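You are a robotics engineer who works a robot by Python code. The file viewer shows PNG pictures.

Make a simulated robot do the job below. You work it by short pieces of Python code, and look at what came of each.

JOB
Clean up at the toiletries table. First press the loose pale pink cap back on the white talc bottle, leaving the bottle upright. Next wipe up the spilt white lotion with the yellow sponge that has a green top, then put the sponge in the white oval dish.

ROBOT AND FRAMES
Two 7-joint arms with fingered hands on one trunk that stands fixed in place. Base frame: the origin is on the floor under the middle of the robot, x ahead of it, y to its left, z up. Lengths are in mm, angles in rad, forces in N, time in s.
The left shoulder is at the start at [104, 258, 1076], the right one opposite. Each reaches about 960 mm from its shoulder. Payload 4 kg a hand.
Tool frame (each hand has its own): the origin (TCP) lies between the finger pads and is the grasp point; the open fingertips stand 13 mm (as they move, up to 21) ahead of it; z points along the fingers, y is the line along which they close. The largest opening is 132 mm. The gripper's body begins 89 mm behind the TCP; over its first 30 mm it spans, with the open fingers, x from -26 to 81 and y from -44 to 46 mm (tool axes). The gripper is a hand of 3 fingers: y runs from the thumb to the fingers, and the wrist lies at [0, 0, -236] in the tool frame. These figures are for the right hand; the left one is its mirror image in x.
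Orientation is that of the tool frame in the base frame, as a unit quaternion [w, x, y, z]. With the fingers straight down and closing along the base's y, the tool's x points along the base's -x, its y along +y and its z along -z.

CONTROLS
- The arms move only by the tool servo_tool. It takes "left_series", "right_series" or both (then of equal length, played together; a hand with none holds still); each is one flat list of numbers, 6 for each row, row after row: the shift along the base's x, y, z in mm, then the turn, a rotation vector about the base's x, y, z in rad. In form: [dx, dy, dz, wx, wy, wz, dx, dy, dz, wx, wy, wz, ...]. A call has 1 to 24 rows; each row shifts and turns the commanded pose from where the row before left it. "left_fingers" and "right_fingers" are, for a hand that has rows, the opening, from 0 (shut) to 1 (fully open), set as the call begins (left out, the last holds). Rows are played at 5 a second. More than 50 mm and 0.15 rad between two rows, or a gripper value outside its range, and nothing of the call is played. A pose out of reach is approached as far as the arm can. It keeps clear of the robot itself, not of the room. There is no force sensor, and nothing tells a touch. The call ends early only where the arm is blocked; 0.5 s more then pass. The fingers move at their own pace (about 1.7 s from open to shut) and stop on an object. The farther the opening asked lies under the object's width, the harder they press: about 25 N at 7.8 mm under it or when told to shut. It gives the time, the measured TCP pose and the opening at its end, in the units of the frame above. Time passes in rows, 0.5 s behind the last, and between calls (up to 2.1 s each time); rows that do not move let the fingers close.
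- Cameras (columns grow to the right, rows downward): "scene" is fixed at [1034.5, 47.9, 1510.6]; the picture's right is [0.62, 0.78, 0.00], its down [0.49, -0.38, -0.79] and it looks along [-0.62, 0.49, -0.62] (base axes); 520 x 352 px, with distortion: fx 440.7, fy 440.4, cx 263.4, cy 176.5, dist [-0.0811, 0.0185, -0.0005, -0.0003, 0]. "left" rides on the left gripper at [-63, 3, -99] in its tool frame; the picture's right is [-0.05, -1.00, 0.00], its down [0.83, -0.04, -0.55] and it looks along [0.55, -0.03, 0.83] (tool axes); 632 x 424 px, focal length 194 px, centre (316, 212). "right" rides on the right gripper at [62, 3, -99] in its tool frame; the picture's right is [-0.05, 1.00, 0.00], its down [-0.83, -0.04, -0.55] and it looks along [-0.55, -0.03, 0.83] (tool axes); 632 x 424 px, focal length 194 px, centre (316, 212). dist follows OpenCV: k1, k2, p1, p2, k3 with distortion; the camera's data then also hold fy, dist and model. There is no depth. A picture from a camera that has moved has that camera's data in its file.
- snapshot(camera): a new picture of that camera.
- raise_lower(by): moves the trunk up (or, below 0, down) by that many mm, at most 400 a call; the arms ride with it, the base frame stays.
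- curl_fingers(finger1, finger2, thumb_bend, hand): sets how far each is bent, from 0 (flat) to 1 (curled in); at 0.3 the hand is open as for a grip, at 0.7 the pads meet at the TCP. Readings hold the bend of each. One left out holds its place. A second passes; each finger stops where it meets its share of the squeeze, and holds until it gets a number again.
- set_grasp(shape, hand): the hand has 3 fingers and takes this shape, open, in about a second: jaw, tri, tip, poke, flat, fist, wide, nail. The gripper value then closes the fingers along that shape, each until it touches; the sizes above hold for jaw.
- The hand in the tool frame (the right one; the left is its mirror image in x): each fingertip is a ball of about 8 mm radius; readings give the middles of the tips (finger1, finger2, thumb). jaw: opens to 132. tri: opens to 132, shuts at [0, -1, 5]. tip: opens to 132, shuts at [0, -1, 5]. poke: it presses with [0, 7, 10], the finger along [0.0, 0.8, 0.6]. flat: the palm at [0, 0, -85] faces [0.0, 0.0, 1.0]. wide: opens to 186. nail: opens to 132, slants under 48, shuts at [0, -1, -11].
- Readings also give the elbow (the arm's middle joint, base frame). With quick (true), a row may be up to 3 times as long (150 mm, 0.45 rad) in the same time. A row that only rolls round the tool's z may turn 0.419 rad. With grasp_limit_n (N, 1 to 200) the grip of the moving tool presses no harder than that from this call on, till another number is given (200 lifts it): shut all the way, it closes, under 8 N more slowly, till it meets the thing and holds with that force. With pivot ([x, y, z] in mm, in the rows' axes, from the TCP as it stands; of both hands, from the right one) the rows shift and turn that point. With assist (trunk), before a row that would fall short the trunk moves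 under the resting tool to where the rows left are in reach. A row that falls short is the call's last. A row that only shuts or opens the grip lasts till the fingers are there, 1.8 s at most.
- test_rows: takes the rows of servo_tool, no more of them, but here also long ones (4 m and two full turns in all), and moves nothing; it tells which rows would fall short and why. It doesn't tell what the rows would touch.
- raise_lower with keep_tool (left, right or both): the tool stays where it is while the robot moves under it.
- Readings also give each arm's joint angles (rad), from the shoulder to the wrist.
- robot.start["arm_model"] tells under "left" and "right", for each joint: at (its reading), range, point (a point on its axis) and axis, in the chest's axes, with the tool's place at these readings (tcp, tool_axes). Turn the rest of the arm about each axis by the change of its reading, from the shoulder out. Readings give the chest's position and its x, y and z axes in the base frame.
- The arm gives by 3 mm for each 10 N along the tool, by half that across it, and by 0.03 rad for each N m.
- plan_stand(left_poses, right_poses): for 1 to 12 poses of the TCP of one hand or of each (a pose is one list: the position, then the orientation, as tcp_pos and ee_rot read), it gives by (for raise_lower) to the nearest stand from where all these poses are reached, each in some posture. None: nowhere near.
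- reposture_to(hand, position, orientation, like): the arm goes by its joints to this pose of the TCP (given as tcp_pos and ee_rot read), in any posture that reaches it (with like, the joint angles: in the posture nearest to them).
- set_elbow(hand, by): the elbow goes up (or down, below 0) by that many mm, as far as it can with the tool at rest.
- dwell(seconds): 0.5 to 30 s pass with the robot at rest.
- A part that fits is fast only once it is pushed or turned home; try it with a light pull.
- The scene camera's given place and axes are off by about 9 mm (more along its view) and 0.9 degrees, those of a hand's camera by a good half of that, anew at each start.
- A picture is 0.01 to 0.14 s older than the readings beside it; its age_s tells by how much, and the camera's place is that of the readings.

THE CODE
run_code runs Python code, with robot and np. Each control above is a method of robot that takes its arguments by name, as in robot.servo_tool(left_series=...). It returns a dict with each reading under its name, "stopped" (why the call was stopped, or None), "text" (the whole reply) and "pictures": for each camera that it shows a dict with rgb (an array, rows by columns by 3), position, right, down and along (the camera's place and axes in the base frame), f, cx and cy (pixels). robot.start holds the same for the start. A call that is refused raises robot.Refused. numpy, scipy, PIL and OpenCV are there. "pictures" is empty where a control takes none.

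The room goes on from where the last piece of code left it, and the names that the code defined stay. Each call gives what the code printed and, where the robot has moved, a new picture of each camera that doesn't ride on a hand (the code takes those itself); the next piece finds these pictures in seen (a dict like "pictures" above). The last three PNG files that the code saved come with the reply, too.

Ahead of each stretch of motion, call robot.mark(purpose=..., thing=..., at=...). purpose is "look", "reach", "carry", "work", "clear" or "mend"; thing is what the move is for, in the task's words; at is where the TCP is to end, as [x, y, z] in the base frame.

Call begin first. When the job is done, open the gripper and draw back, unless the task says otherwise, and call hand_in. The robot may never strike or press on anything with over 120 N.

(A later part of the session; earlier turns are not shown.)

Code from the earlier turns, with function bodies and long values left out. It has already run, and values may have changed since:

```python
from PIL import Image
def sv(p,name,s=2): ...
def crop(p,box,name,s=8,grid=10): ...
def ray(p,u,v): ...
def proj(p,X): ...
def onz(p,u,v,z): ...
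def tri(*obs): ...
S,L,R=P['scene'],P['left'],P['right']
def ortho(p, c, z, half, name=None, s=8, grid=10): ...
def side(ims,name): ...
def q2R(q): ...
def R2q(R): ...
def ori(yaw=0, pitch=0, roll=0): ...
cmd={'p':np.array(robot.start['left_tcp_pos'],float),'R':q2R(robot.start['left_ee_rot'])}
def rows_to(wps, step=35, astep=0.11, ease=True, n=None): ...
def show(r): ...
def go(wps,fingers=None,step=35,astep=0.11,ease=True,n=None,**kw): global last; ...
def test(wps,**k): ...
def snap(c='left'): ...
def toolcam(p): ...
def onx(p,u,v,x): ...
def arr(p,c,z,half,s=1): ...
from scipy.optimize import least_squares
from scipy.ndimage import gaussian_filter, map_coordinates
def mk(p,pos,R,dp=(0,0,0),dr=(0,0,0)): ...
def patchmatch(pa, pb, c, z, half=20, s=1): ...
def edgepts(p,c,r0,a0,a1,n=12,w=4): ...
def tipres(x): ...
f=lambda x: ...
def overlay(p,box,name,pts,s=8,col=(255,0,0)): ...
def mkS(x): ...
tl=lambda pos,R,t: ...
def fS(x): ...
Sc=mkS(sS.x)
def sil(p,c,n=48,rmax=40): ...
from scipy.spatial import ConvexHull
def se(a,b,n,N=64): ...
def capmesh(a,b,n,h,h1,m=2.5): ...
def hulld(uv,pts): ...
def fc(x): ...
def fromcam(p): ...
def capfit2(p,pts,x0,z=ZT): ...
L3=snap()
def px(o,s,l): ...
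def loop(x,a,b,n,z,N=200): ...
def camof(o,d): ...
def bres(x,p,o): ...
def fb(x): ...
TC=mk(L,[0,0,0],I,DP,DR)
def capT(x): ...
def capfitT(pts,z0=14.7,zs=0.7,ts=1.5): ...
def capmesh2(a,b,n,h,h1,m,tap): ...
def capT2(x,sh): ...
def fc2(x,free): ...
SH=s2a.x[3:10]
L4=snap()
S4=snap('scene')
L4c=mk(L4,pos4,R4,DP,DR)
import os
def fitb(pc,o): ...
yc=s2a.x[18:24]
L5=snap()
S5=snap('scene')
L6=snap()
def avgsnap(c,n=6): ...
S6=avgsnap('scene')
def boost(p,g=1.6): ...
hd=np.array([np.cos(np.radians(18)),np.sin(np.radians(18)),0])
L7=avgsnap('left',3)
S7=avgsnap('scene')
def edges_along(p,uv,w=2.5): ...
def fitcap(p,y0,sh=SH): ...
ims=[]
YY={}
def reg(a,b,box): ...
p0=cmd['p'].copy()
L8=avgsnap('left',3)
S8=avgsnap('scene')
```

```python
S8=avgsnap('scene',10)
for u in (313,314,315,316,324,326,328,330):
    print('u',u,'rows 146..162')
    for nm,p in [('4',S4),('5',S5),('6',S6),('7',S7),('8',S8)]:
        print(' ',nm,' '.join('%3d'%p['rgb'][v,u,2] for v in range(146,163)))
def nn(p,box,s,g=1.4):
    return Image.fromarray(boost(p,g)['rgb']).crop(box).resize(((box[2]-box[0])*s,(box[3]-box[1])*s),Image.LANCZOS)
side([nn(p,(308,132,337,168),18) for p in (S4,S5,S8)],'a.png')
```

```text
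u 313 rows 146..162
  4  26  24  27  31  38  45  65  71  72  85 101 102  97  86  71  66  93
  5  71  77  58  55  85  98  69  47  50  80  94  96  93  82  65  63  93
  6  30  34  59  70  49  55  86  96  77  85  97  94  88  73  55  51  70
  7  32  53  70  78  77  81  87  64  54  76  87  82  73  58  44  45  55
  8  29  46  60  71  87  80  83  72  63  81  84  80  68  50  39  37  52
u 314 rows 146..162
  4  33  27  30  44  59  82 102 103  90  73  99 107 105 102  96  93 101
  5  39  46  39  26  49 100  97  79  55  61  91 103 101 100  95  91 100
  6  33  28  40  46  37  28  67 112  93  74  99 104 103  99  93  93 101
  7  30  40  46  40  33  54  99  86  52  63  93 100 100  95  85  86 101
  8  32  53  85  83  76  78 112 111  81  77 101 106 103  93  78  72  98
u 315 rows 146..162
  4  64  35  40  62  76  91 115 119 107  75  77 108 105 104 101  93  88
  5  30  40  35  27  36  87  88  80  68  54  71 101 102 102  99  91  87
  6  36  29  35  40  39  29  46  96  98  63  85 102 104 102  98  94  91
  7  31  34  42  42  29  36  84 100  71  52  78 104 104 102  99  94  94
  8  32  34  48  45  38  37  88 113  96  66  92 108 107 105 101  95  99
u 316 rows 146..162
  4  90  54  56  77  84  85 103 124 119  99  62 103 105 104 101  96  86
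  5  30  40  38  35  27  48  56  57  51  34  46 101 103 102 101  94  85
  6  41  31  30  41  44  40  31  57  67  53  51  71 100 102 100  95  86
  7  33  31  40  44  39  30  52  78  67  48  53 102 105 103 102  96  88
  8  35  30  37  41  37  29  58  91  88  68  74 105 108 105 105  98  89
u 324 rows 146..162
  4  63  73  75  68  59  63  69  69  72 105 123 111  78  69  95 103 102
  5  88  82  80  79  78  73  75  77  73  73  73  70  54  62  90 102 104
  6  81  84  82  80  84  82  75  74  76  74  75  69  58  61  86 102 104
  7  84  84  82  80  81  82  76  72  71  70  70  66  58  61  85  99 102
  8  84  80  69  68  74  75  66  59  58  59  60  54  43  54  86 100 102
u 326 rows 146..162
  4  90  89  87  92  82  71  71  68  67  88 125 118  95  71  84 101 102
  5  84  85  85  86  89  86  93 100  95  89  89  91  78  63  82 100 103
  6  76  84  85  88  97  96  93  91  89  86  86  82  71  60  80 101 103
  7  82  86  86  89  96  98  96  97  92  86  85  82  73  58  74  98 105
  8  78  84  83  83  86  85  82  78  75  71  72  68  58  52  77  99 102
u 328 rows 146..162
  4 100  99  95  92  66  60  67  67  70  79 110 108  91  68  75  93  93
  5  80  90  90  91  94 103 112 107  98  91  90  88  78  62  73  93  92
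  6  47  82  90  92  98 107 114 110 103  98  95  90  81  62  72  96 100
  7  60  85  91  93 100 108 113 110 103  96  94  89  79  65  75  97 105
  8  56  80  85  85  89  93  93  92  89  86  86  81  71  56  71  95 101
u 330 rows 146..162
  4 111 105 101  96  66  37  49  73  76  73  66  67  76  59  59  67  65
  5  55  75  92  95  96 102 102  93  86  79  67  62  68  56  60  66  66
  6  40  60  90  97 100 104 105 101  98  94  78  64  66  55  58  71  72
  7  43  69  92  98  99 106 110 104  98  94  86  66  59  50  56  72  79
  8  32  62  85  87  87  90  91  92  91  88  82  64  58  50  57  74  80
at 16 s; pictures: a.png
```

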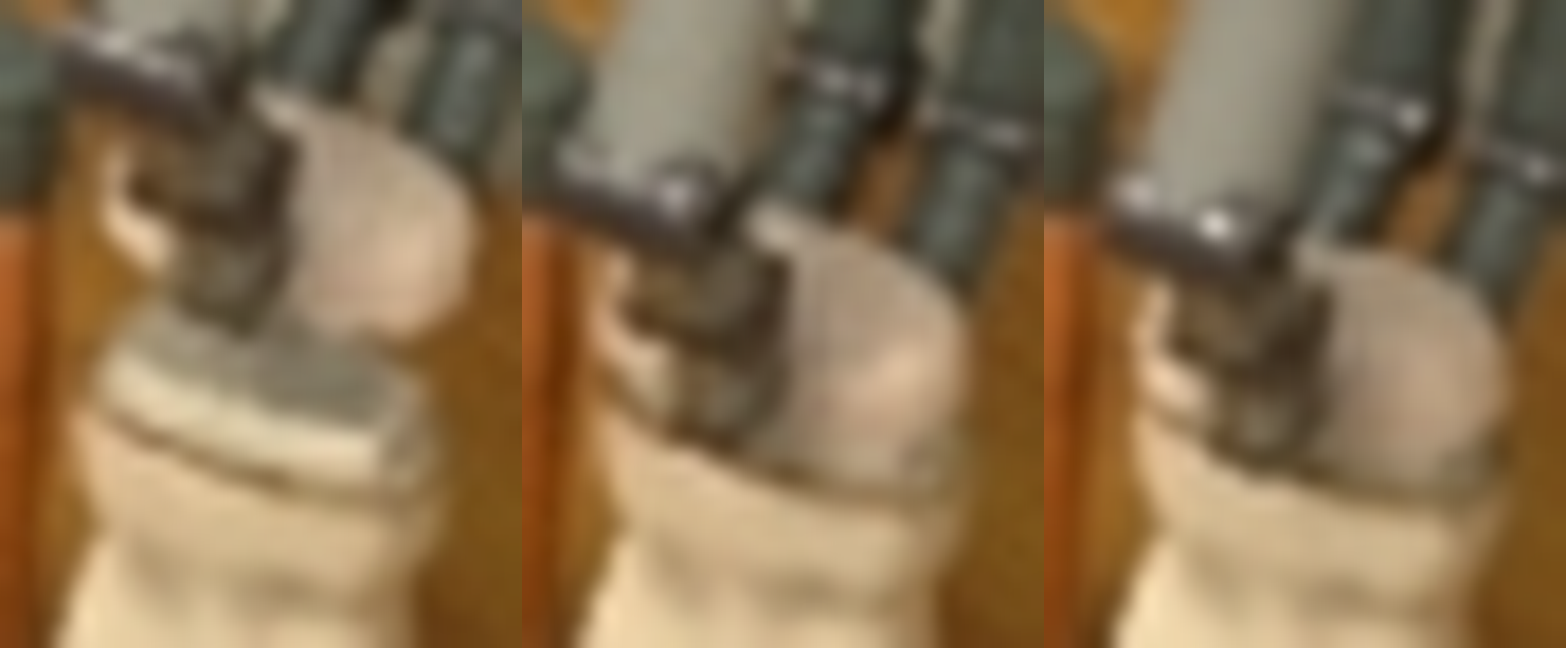

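```python
robot.mark(purpose='mend',thing='pale pink cap',at=[393.5,749,873])
p0=cmd['p'].copy();Rr=ori(17.6,-3)
rows=list(np.ravel([[0,0,3.2,0,0,0],[0,0,3.3,0,0,0],[0,0,0,0,0,0],[*(0.9*hd),0,0,0],[*(0.9*hd),0,0,0]]).astype(float))
r=robot.servo_tool(left_series=rows);cmd['p']=p0+[0,0,6.5]+1.8*hd;show(r);last=r
L9=avgsnap('left',3);S9=avgsnap('scene');print(fromcam(L9)[0])
side([crop(L8,(285,138,346,240),'t.png',10,grid=5),crop(L9,(285,138,346,240),'t.png',10,grid=5)],'a.png')
side([nn(p,(308,132,337,168),18) for p in (S5,S8,S9)],'b.png');os.remove('t.png')
for nm,p in [('9',S9)]: print(nm,'neck',reg(S4,p,(309,160,335,168)),'base',reg(S4,p,(306,178,333,192)))
```

```text
stopped None t 17.3 tcp [394.6, 748.6, 872.7] cmd [395.4 748.8 870.9] rot err deg [-0.2  -0.13  0.24] w 25.5
 tips [[-11.5, 19.7, 5.2], [12.5, 19.7, 4.7], [0.6, -21.1, 2.6]] bend [0.63, 0.63, 0.62] q [0.911, 1.913, -0.904, 1.288, -1.243, 1.463, -1.808] elbow [64.5, 588.9, 1161.5] chest [69.8, 2.9, 1086.9]
[393.25052925 749.13559818 872.94301811]
9 neck [0.59 0.37] base [0.49 0.25]
at 17 s; pictures: scene, a.png, b.png
```

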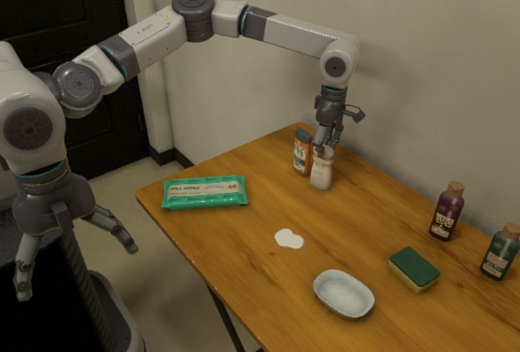

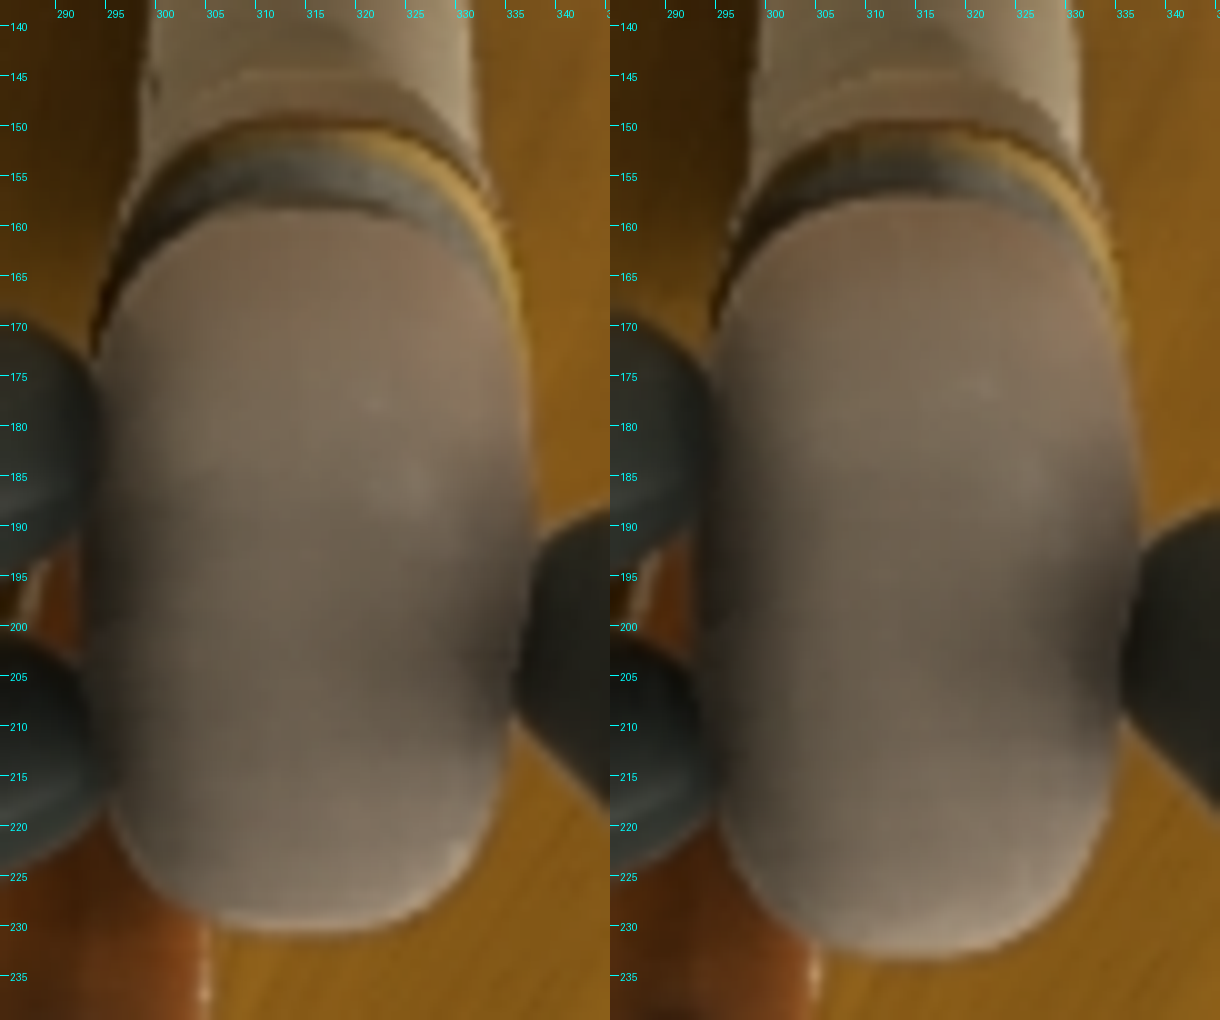

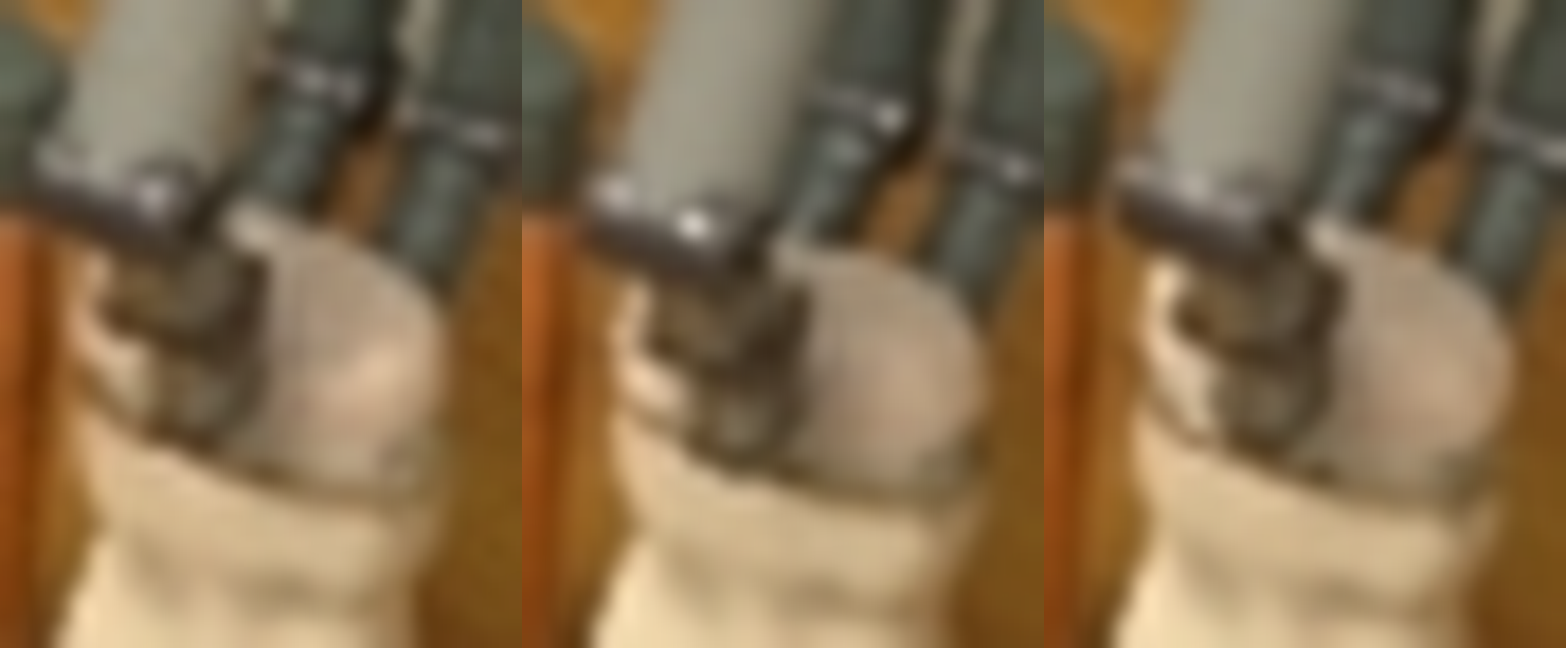

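```python
robot.mark(purpose='work',thing='pale pink cap',at=[395,749.3,864])
p0=cmd['p'].copy()
rows=list(np.ravel([[*(1.1*hd),0,0,0],[0,0,0,0,0,0],[0,0,-1.5,0,0,0],[0,0,-2,0,0,0],[0,0,-2,0,0,0],[0,0,-2,0,0,0]]).astype(float))
r=robot.servo_tool(left_series=rows);cmd['p']=p0+[0,0,-7.5]+1.1*hd;show(r);last=r
L10=avgsnap('left',3);S10=avgsnap('scene');print(fromcam(L10)[0])
side([crop(L9,(285,138,346,240),'t.png',10,grid=5),crop(L10,(285,138,346,240),'t.png',10,grid=5)],'a.png')
side([nn(p,(308,132,337,168),18) for p in (S8,S9,S10)],'b.png');os.remove('t.png')
for nm,p in [('10',S10)]: print(nm,'neck',reg(S4,p,(309,160,335,168)),'base',reg(S4,p,(306,178,333,192)))
```

```text
stopped None t 19.0 tcp [393.9, 749.8, 866.0] cmd [396.5 749.2 863.4] rot err deg [-0.2  -0.13  0.24] w 25.5
 tips [[-11.5, 19.7, 5.2], [12.5, 19.7, 4.7], [0.0, -21.6, 3.4]] bend [0.63, 0.63, 0.62] q [0.906, 1.902, -0.911, 1.281, -1.243, 1.449, -1.81] elbow [69.3, 588.3, 1159.4] chest [69.7, 2.8, 1086.9]
[394.91110149 749.79011747 865.92268819]
10 neck [1.01 0.63] base [1.04 0.4 ]
at 19 s; pictures: scene, a.png, b.png
```

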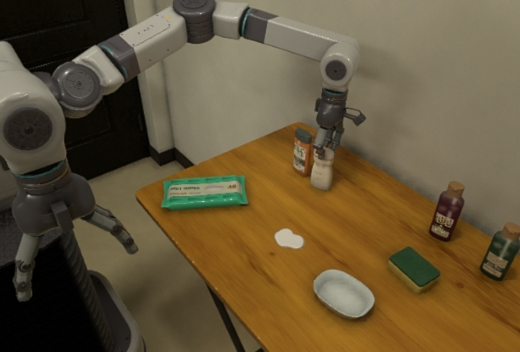

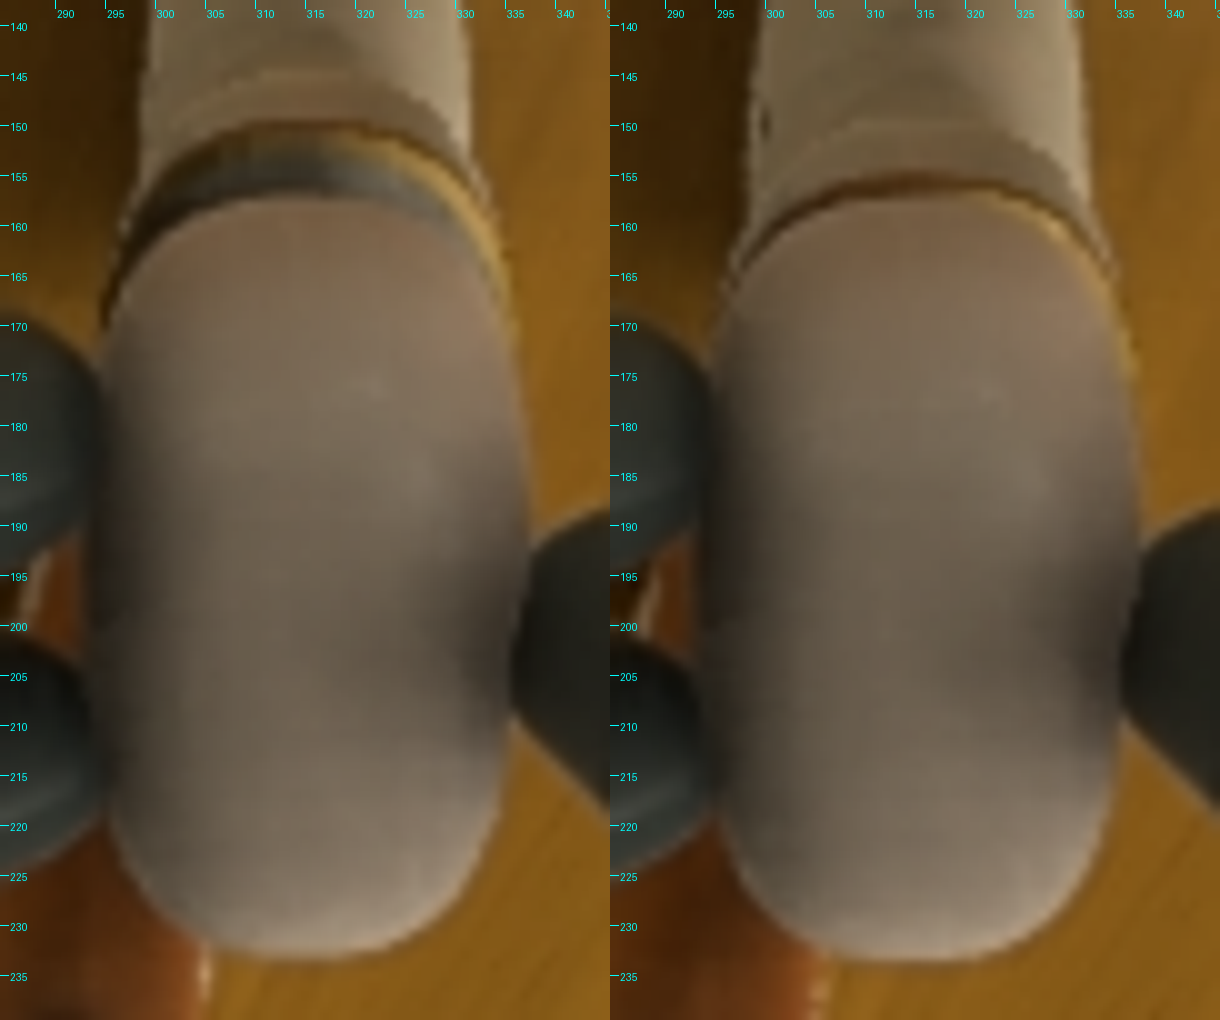

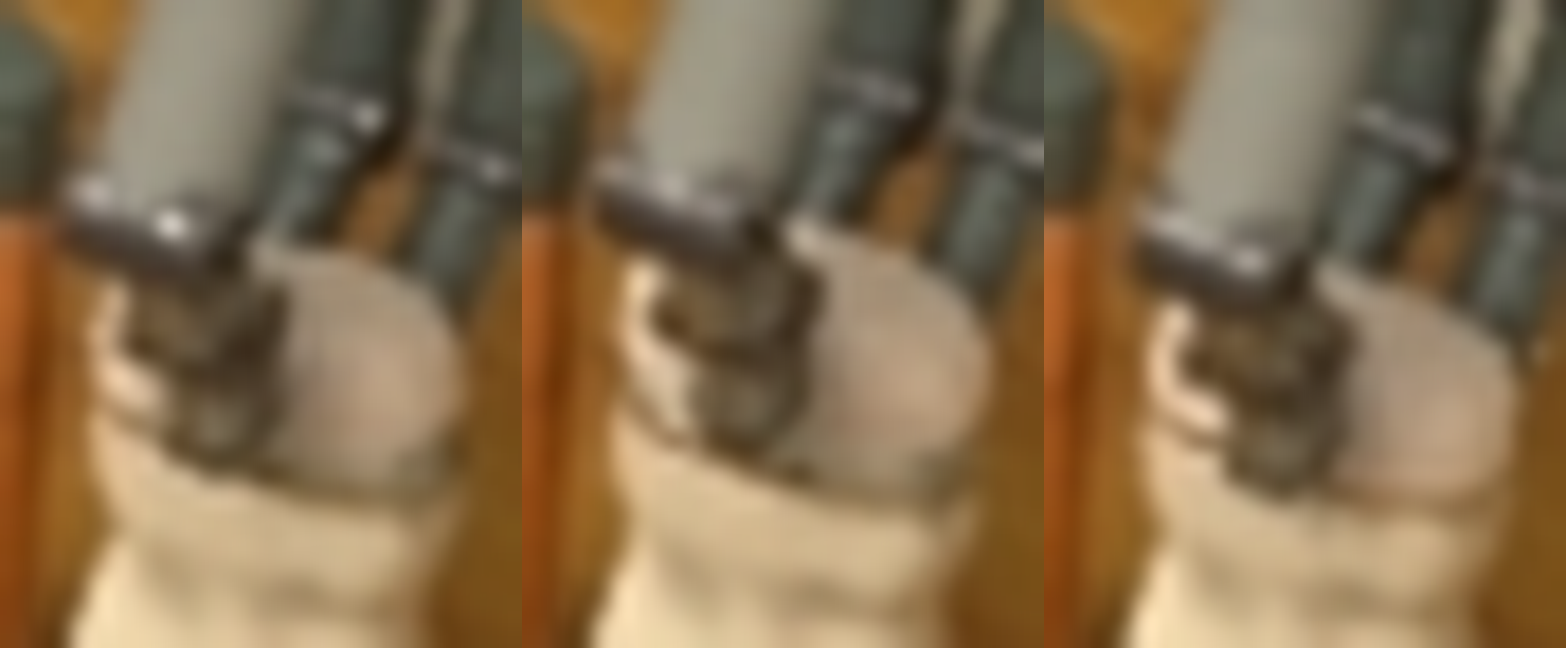

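```python
robot.mark(purpose='work',thing='pale pink cap',at=[394.5,749.7,862])
p0=cmd['p'].copy()
rows=list(np.ravel([[0,0,-2,0,0,0]]*6+[[0]*6]).astype(float))
r=robot.servo_tool(left_series=rows,grasp_limit_n=25);cmd['p']=p0+[0,0,-12];show(r);last=r
L11=avgsnap('left',3);S11=avgsnap('scene');print(fromcam(L11)[0])
side([crop(L10,(285,138,346,240),'t.png',10,grid=5),crop(L11,(285,138,346,240),'t.png',10,grid=5)],'a.png')
side([nn(p,(308,132,337,168),18) for p in (S10,S11)],'b.png');os.remove('t.png')
for nm,p in [('11',S11)]: print(nm,'neck',reg(S4,p,(309,162,335,170)),'base',reg(S4,p,(306,178,333,192)))
```

```text
stopped None t 20.4 tcp [395.6, 748.6, 863.3] cmd [396.5 749.2 851.4] rot err deg [ 0.06 -0.32  0.48] w 26.7
 tips [[-12.0, 19.7, 5.1], [12.0, 19.2, 4.4], [-0.2, -21.1, 2.9]] bend [0.64, 0.63, 0.62] q [0.902, 1.899, -0.918, 1.279, -1.241, 1.435, -1.808] elbow [70.2, 588.6, 1157.2] chest [68.0, 0.1, 1088.2]
[395.22719946 748.12193746 863.01871459]
11 neck [1.03 0.59] base [1.08 0.43]
at 20 s; pictures: scene, a.png, b.png
```

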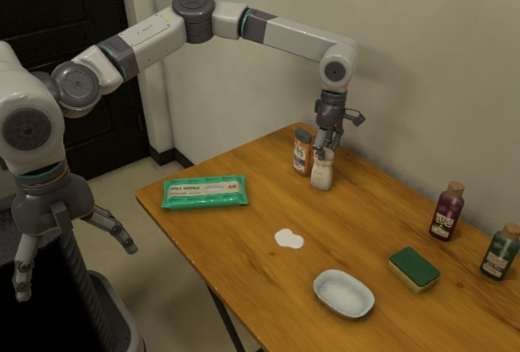

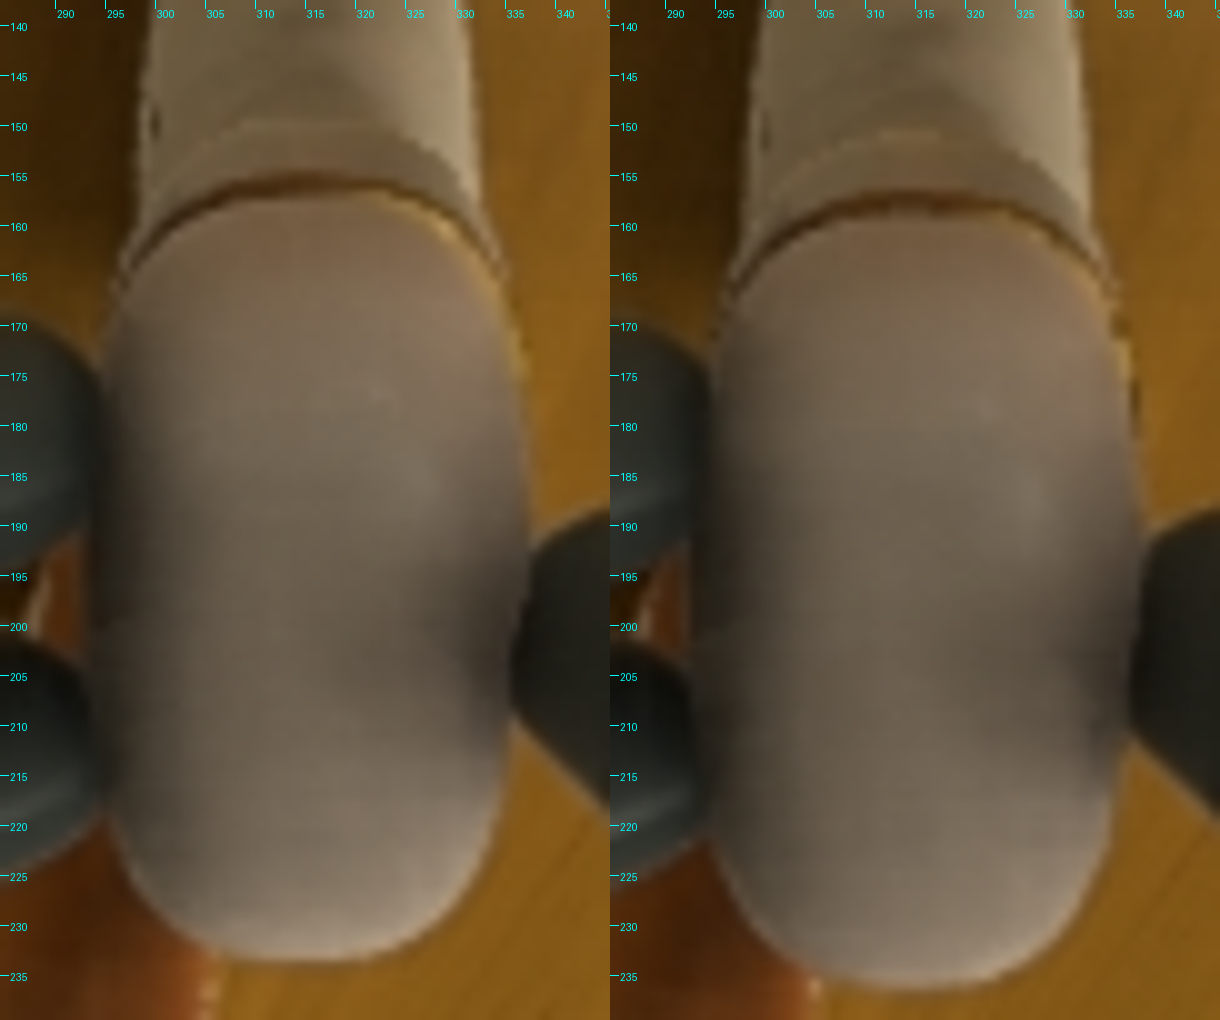

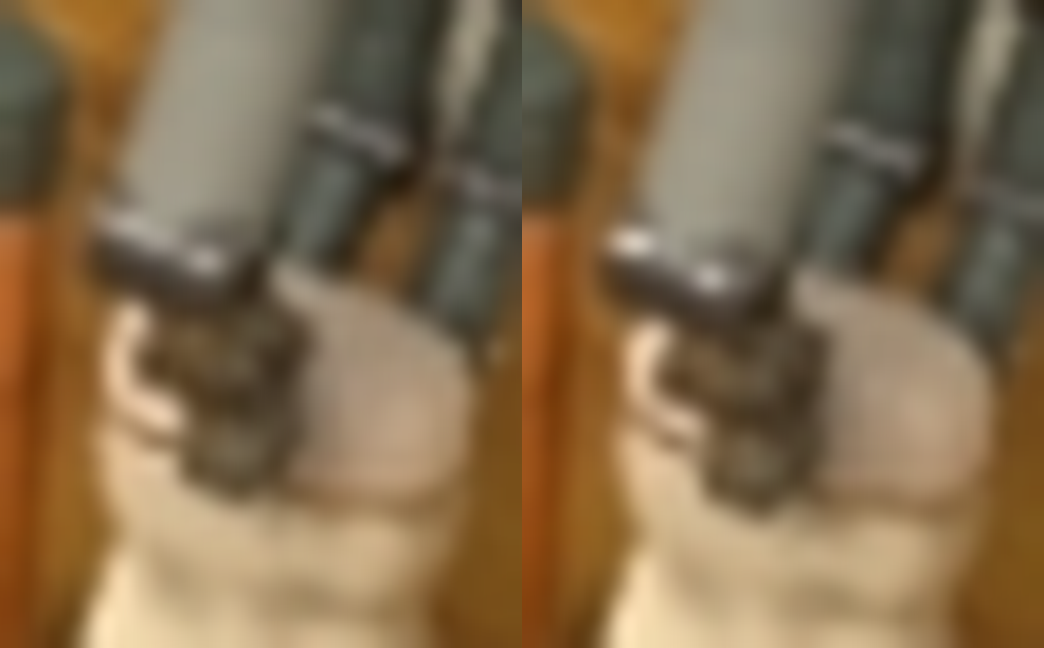

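```python
robot.mark(purpose='work',thing='pale pink cap',at=[394.5,749.7,871])
r=go([(cmd['p']+[0,0,17.5],ori(17.6,-3))],n=4,ease=False)
L12=avgsnap('left',3);S12=avgsnap('scene');print(fromcam(L12)[0])
side([crop(L11,(285,118,346,240),'t.png',8,grid=5),crop(L12,(285,118,346,240),'t.png',8,grid=5)],'a.png')
side([nn(p,(304,132,340,196),12) for p in (S11,S12)],'b.png');os.remove('t.png')
for nm,p in [('12',S12)]: print(nm,'neck',reg(S4,p,(309,162,335,170)),'base',reg(S4,p,(306,178,333,192)))
```

```text
stopped None t 21.6 tcp [394.1, 748.6, 870.5] cmd [396.5 749.2 868.9] rot err deg [-0.22 -0.02  0.12] w 25.6
 tips [[-11.7, 18.0, 5.2], [12.0, 19.2, 4.4], [0.2, -19.8, 2.3]] bend [0.64, 0.64, 0.62] q [0.902, 1.909, -0.901, 1.283, -1.241, 1.457, -1.81] elbow [67.6, 584.7, 1162.8] chest [69.2, 3.3, 1086.2]
[394.2886582  748.56016851 870.29481904]
12 neck [ 1.85 -1.09] base [ 3.04 -3.13]
at 22 s; pictures: scene, a.png, b.png
```

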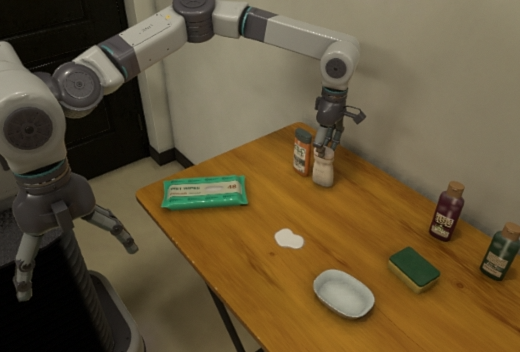

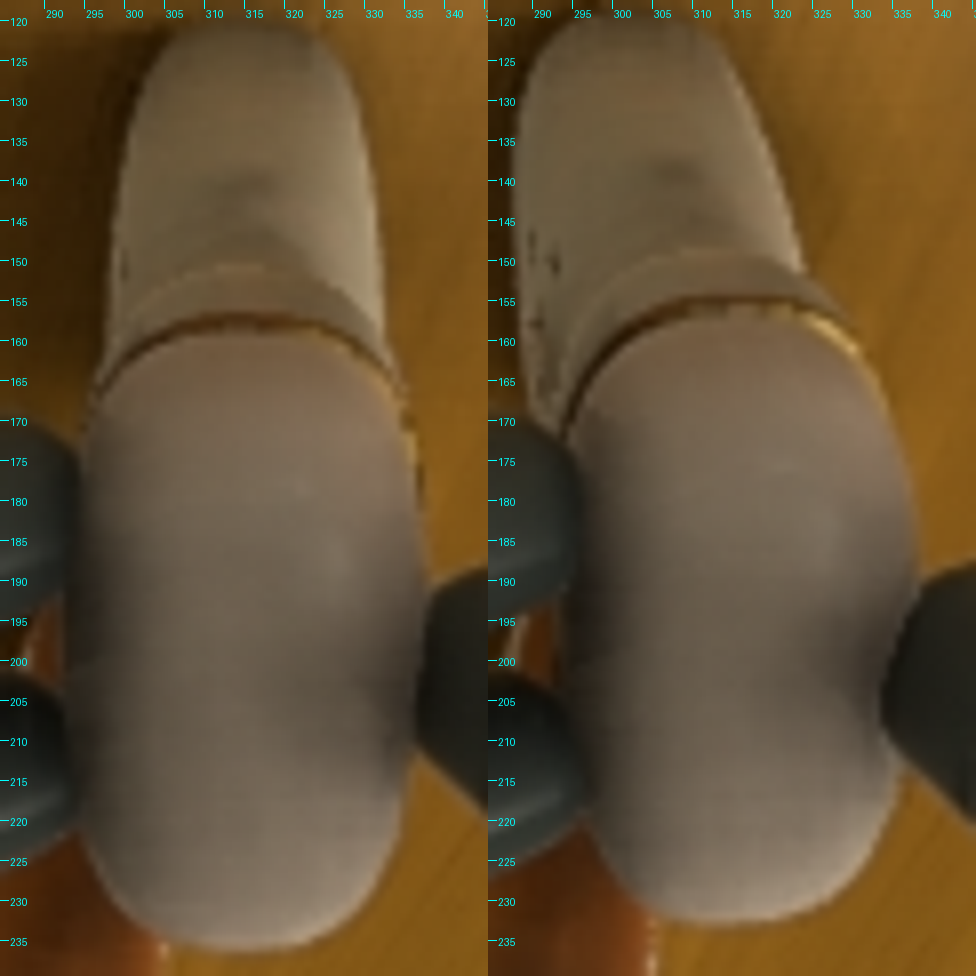

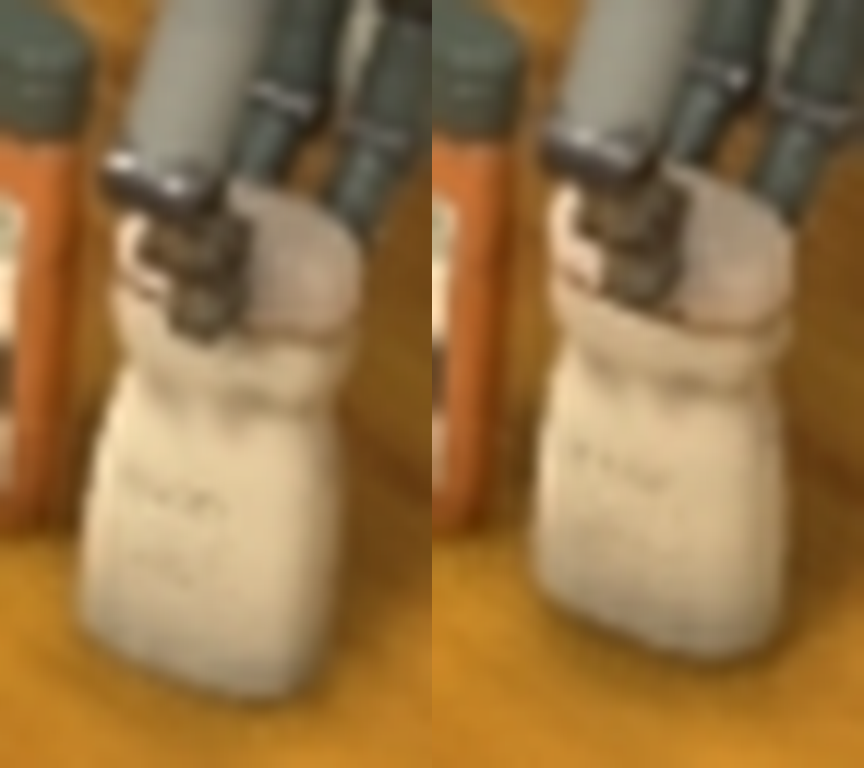

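```python
robot.mark(purpose='carry',thing='white talc bottle',at=[394.5,749.7,864])
p0=cmd['p'].copy()
r=go([(p0+[0,0.5,-1.0],ori(17.6,-3,-6)),(p0+[0,0.5,-6.5],ori(17.6,-3,-6.3))],step=2.5,astep=0.04,ease=False)
L13=avgsnap('left',3);S13=avgsnap('scene');print(fromcam(L13)[0])
side([crop(L12,(275,108,346,240),'t.png',7,grid=5),crop(L13,(275,108,346,240),'t.png',7,grid=5)],'a.png')
side([nn(p,(304,132,340,196),12) for p in (S11,S13)],'b.png');os.remove('t.png')
for nm,p in [('13',S13)]: print(nm,'neck',reg(S4,p,(309,162,335,170)),'base',reg(S4,p,(306,178,333,192)))
```

```text
stopped None t 22.7 tcp [394.2, 750.2, 867.0] cmd [396.5 749.7 862.4] rot err deg [ 0.05 -0.16 -0.11] w 25.7
 tips [[-11.7, 18.0, 5.2], [12.0, 19.2, 4.4], [0.2, -19.8, 2.3]] bend [0.64, 0.64, 0.62] q [0.925, 1.881, -0.942, 1.208, -1.143, 1.48, -1.89] elbow [70.0, 586.6, 1151.0] chest [69.0, 3.1, 1086.4]
[396.5983806  750.56133516 866.54050877]
13 neck [1.16 0.49] base [ 1.41 -0.06]
at 23 s; pictures: scene, a.png, b.png
```

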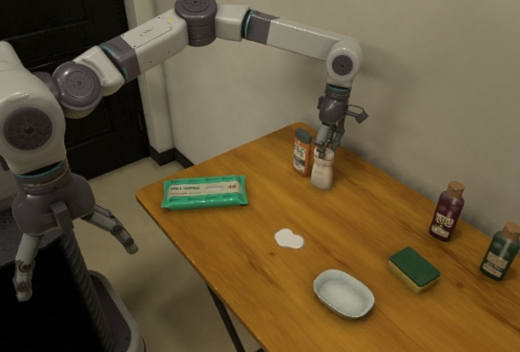

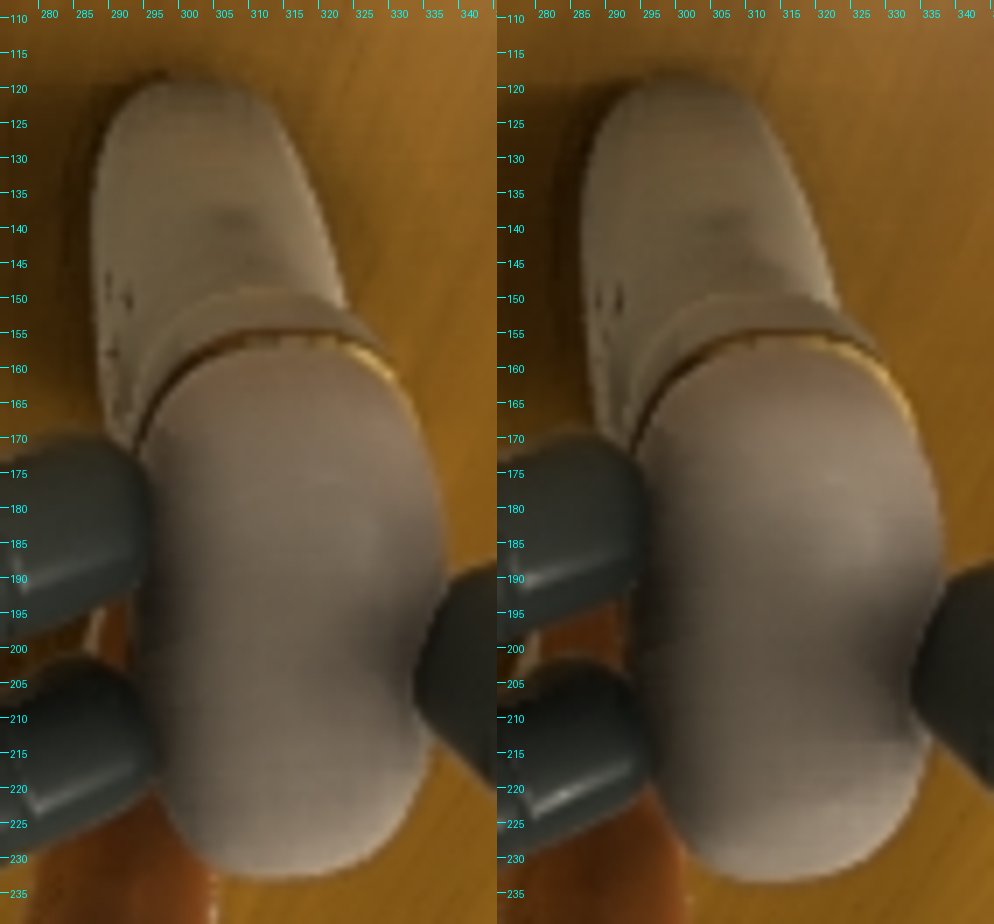

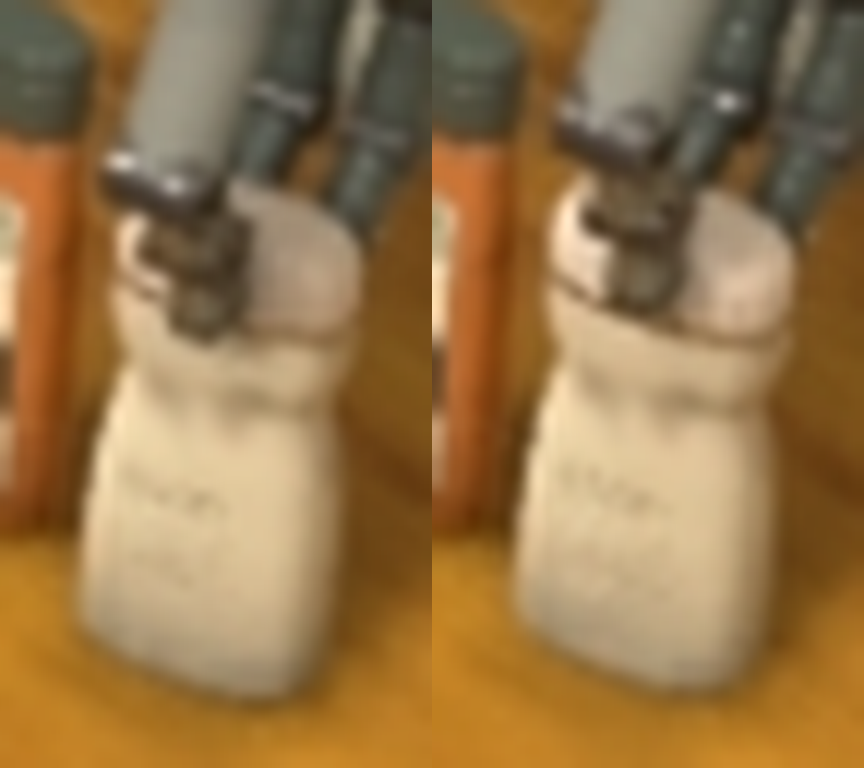

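```python
Sc['rgb']=S13['rgb']
side([ortho(Sc,(742,700),749.3,80,s=4),ortho(Sc,(742,700),777,80,s=4)],'a.png')
side([ortho(Sc,(690,530),749.3,80,s=4),ortho(Sc,(690,530),772,80,s=4)],'b.png')
side([ortho(Sc,(495,553),749.8,60,s=5),ortho(L4c,(495,553),749.8,60,s=5)],'c.png')
for nm,(u,v) in dict(purple_base=(441,237),purple_top=(456,186),green_base=(494,276)).items(): print(nm,onz(Sc,u,v,749 if 'base' in nm else 880).round())
for y,p_,ro in [(-5,10,0),(-5,15,0),(-5,20,0),(-5,15,8),(-5,30,0)]:
    print(y,p_,ro,robot.plan_stand(left_poses=[[742,698,768]+R2q(ori(y,p_,ro)),[738,698,830]+R2q(ori(y,p_,ro)),[690,530,790]+R2q(ori(y+11,p_,ro)),[430,555,760]+R2q(ori(y,p_,ro))])['text'])
```

```text
purple_base [716. 840. 749.]
purple_top [698. 869. 880.]
green_base [861. 830. 749.]
-5 10 0 by: None
-5 15 0 by: None
-5 20 0 by: -100.0
-5 15 8 by: -100.0
-5 30 0 by: -100.0
at 23 s; pictures: scene, a.png, b.png, c.png
```

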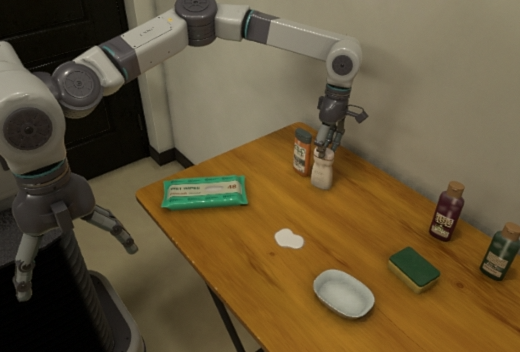

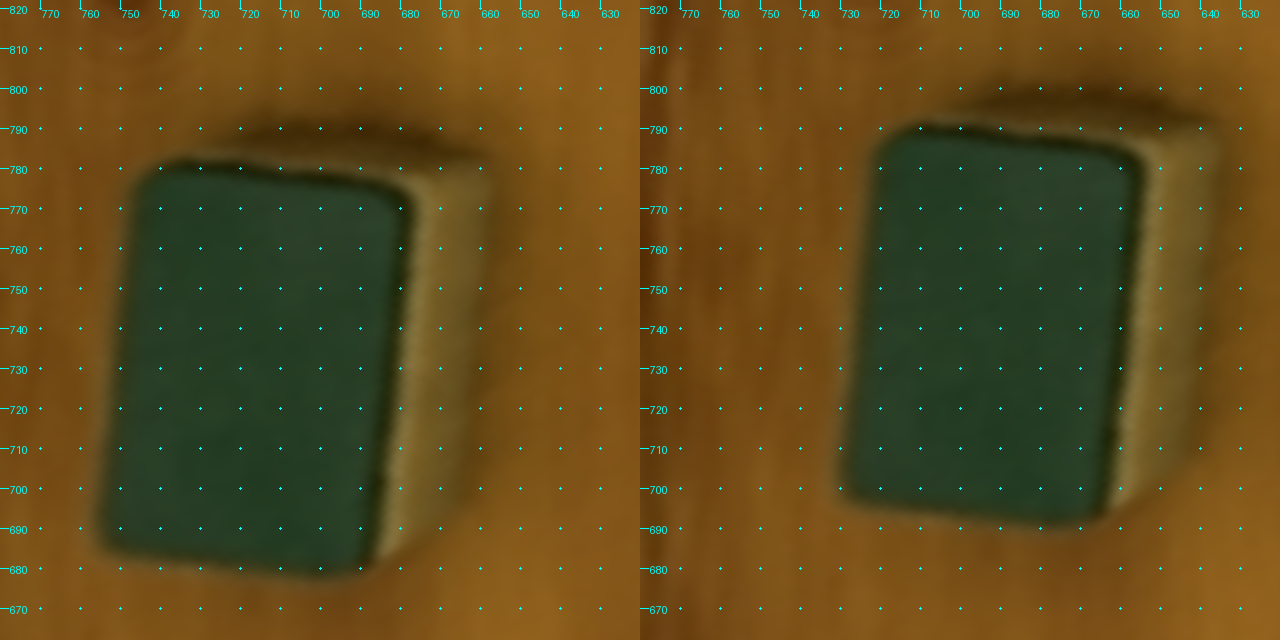

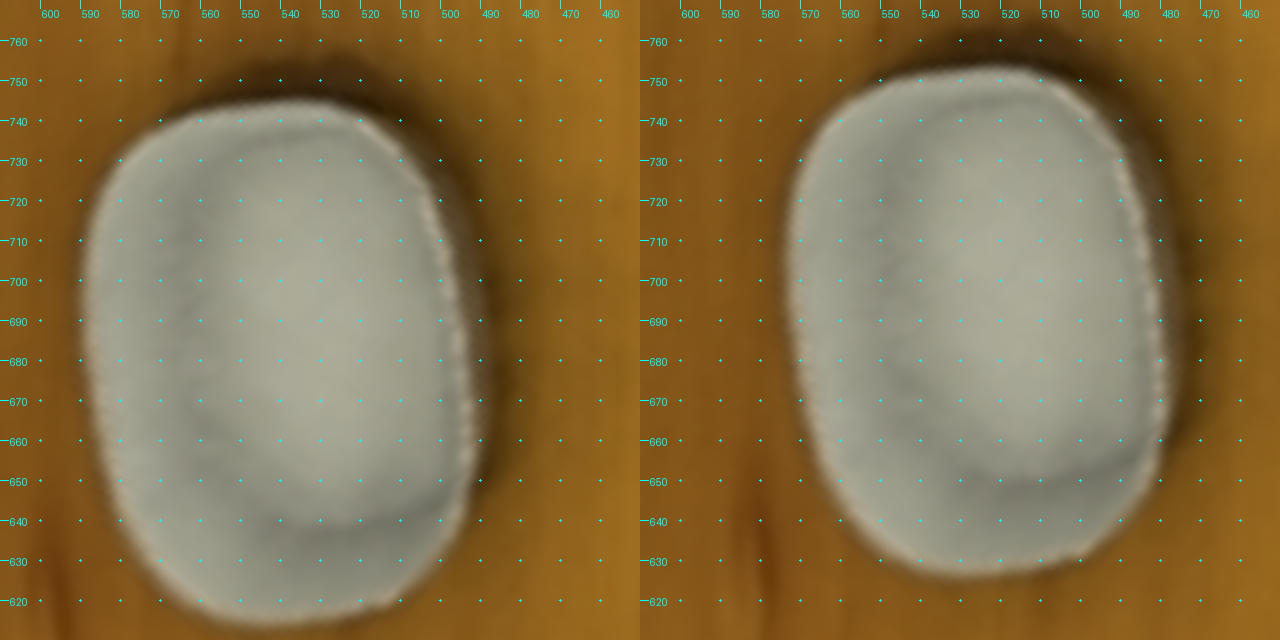

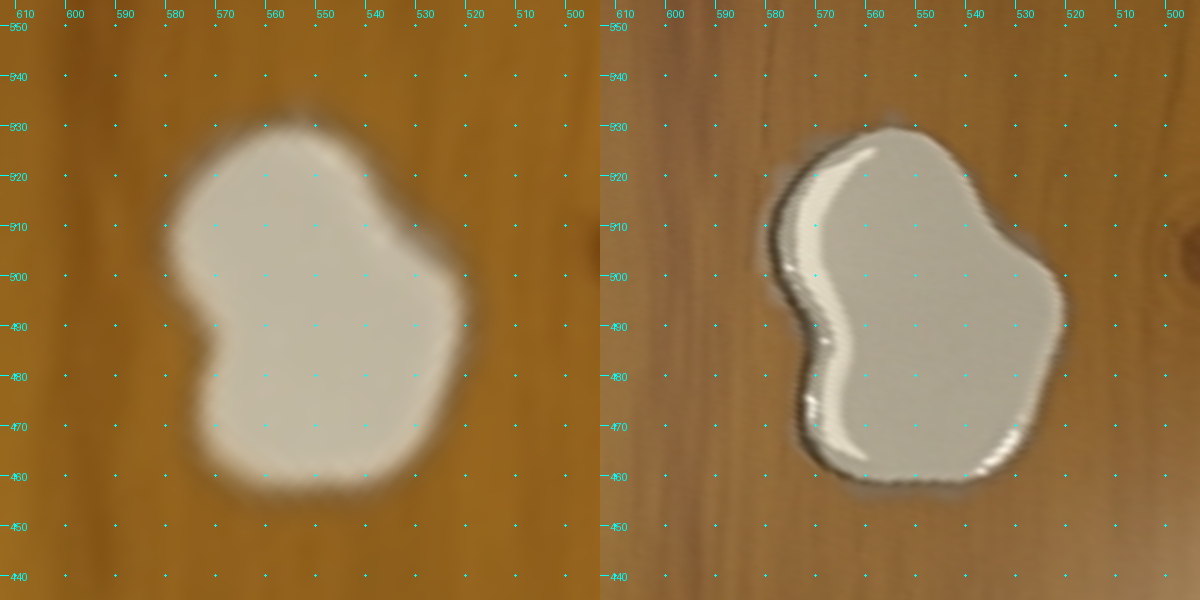

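```python
robot.mark(purpose='clear',thing='white talc bottle',at=[400,750,915])
p0=cmd['p'].copy();Rr=cmd['R']
rows,p,R_=rows_to([(p0+[0,0,45],ori(16,-2,-5)),([470,735,950],ori(8,4,-2)),([640,697,975],ori(-5.5,20))],step=38)
rows=[0.]*18+rows
print(robot.test_rows(left_series=rows)['text'])
r=robot.servo_tool(left_series=rows,left_fingers=0.72,grasp_limit_n=25);cmd['p'],cmd['R']=p,R_;show(r);last=r
S14=avgsnap('scene');L14=snap()
side([nn(p,(290,120,345,196),10,1.2) for p in (S,S14)],'b.png');sv(L14,'a.png')
print('neck',reg(S4,S14,(309,162,335,170)),'base',reg(S4,S14,(306,178,333,192)))
```

```text
every row is in reach
left fingertips at the last pose, as now bent (base frame): [[652.0, 713.0, 977.0], [630.0, 716.0, 969.0], [637.0, 676.0, 974.0]]
stopped None t 28.0 tcp [637.9, 694.1, 978.1] cmd [640. 697. 975.] rot err deg [-0.18  0.18 -0.  ] w 91.4
 tips [[-12.5, 55.4, 5.1], [11.7, 54.4, 5.2], [0.2, -57.2, 4.2]] bend [0.41, 0.41, 0.43] q [1.389, 1.166, -0.309, 0.939, -2.068, 1.772, -2.128] elbow [245.7, 567.3, 1033.1] chest [72.5, 2.9, 1083.2]
neck [ 1.5  -0.05] base [ 1.42 -0.08]
at 28 s; pictures: scene, b.png, a.png
```

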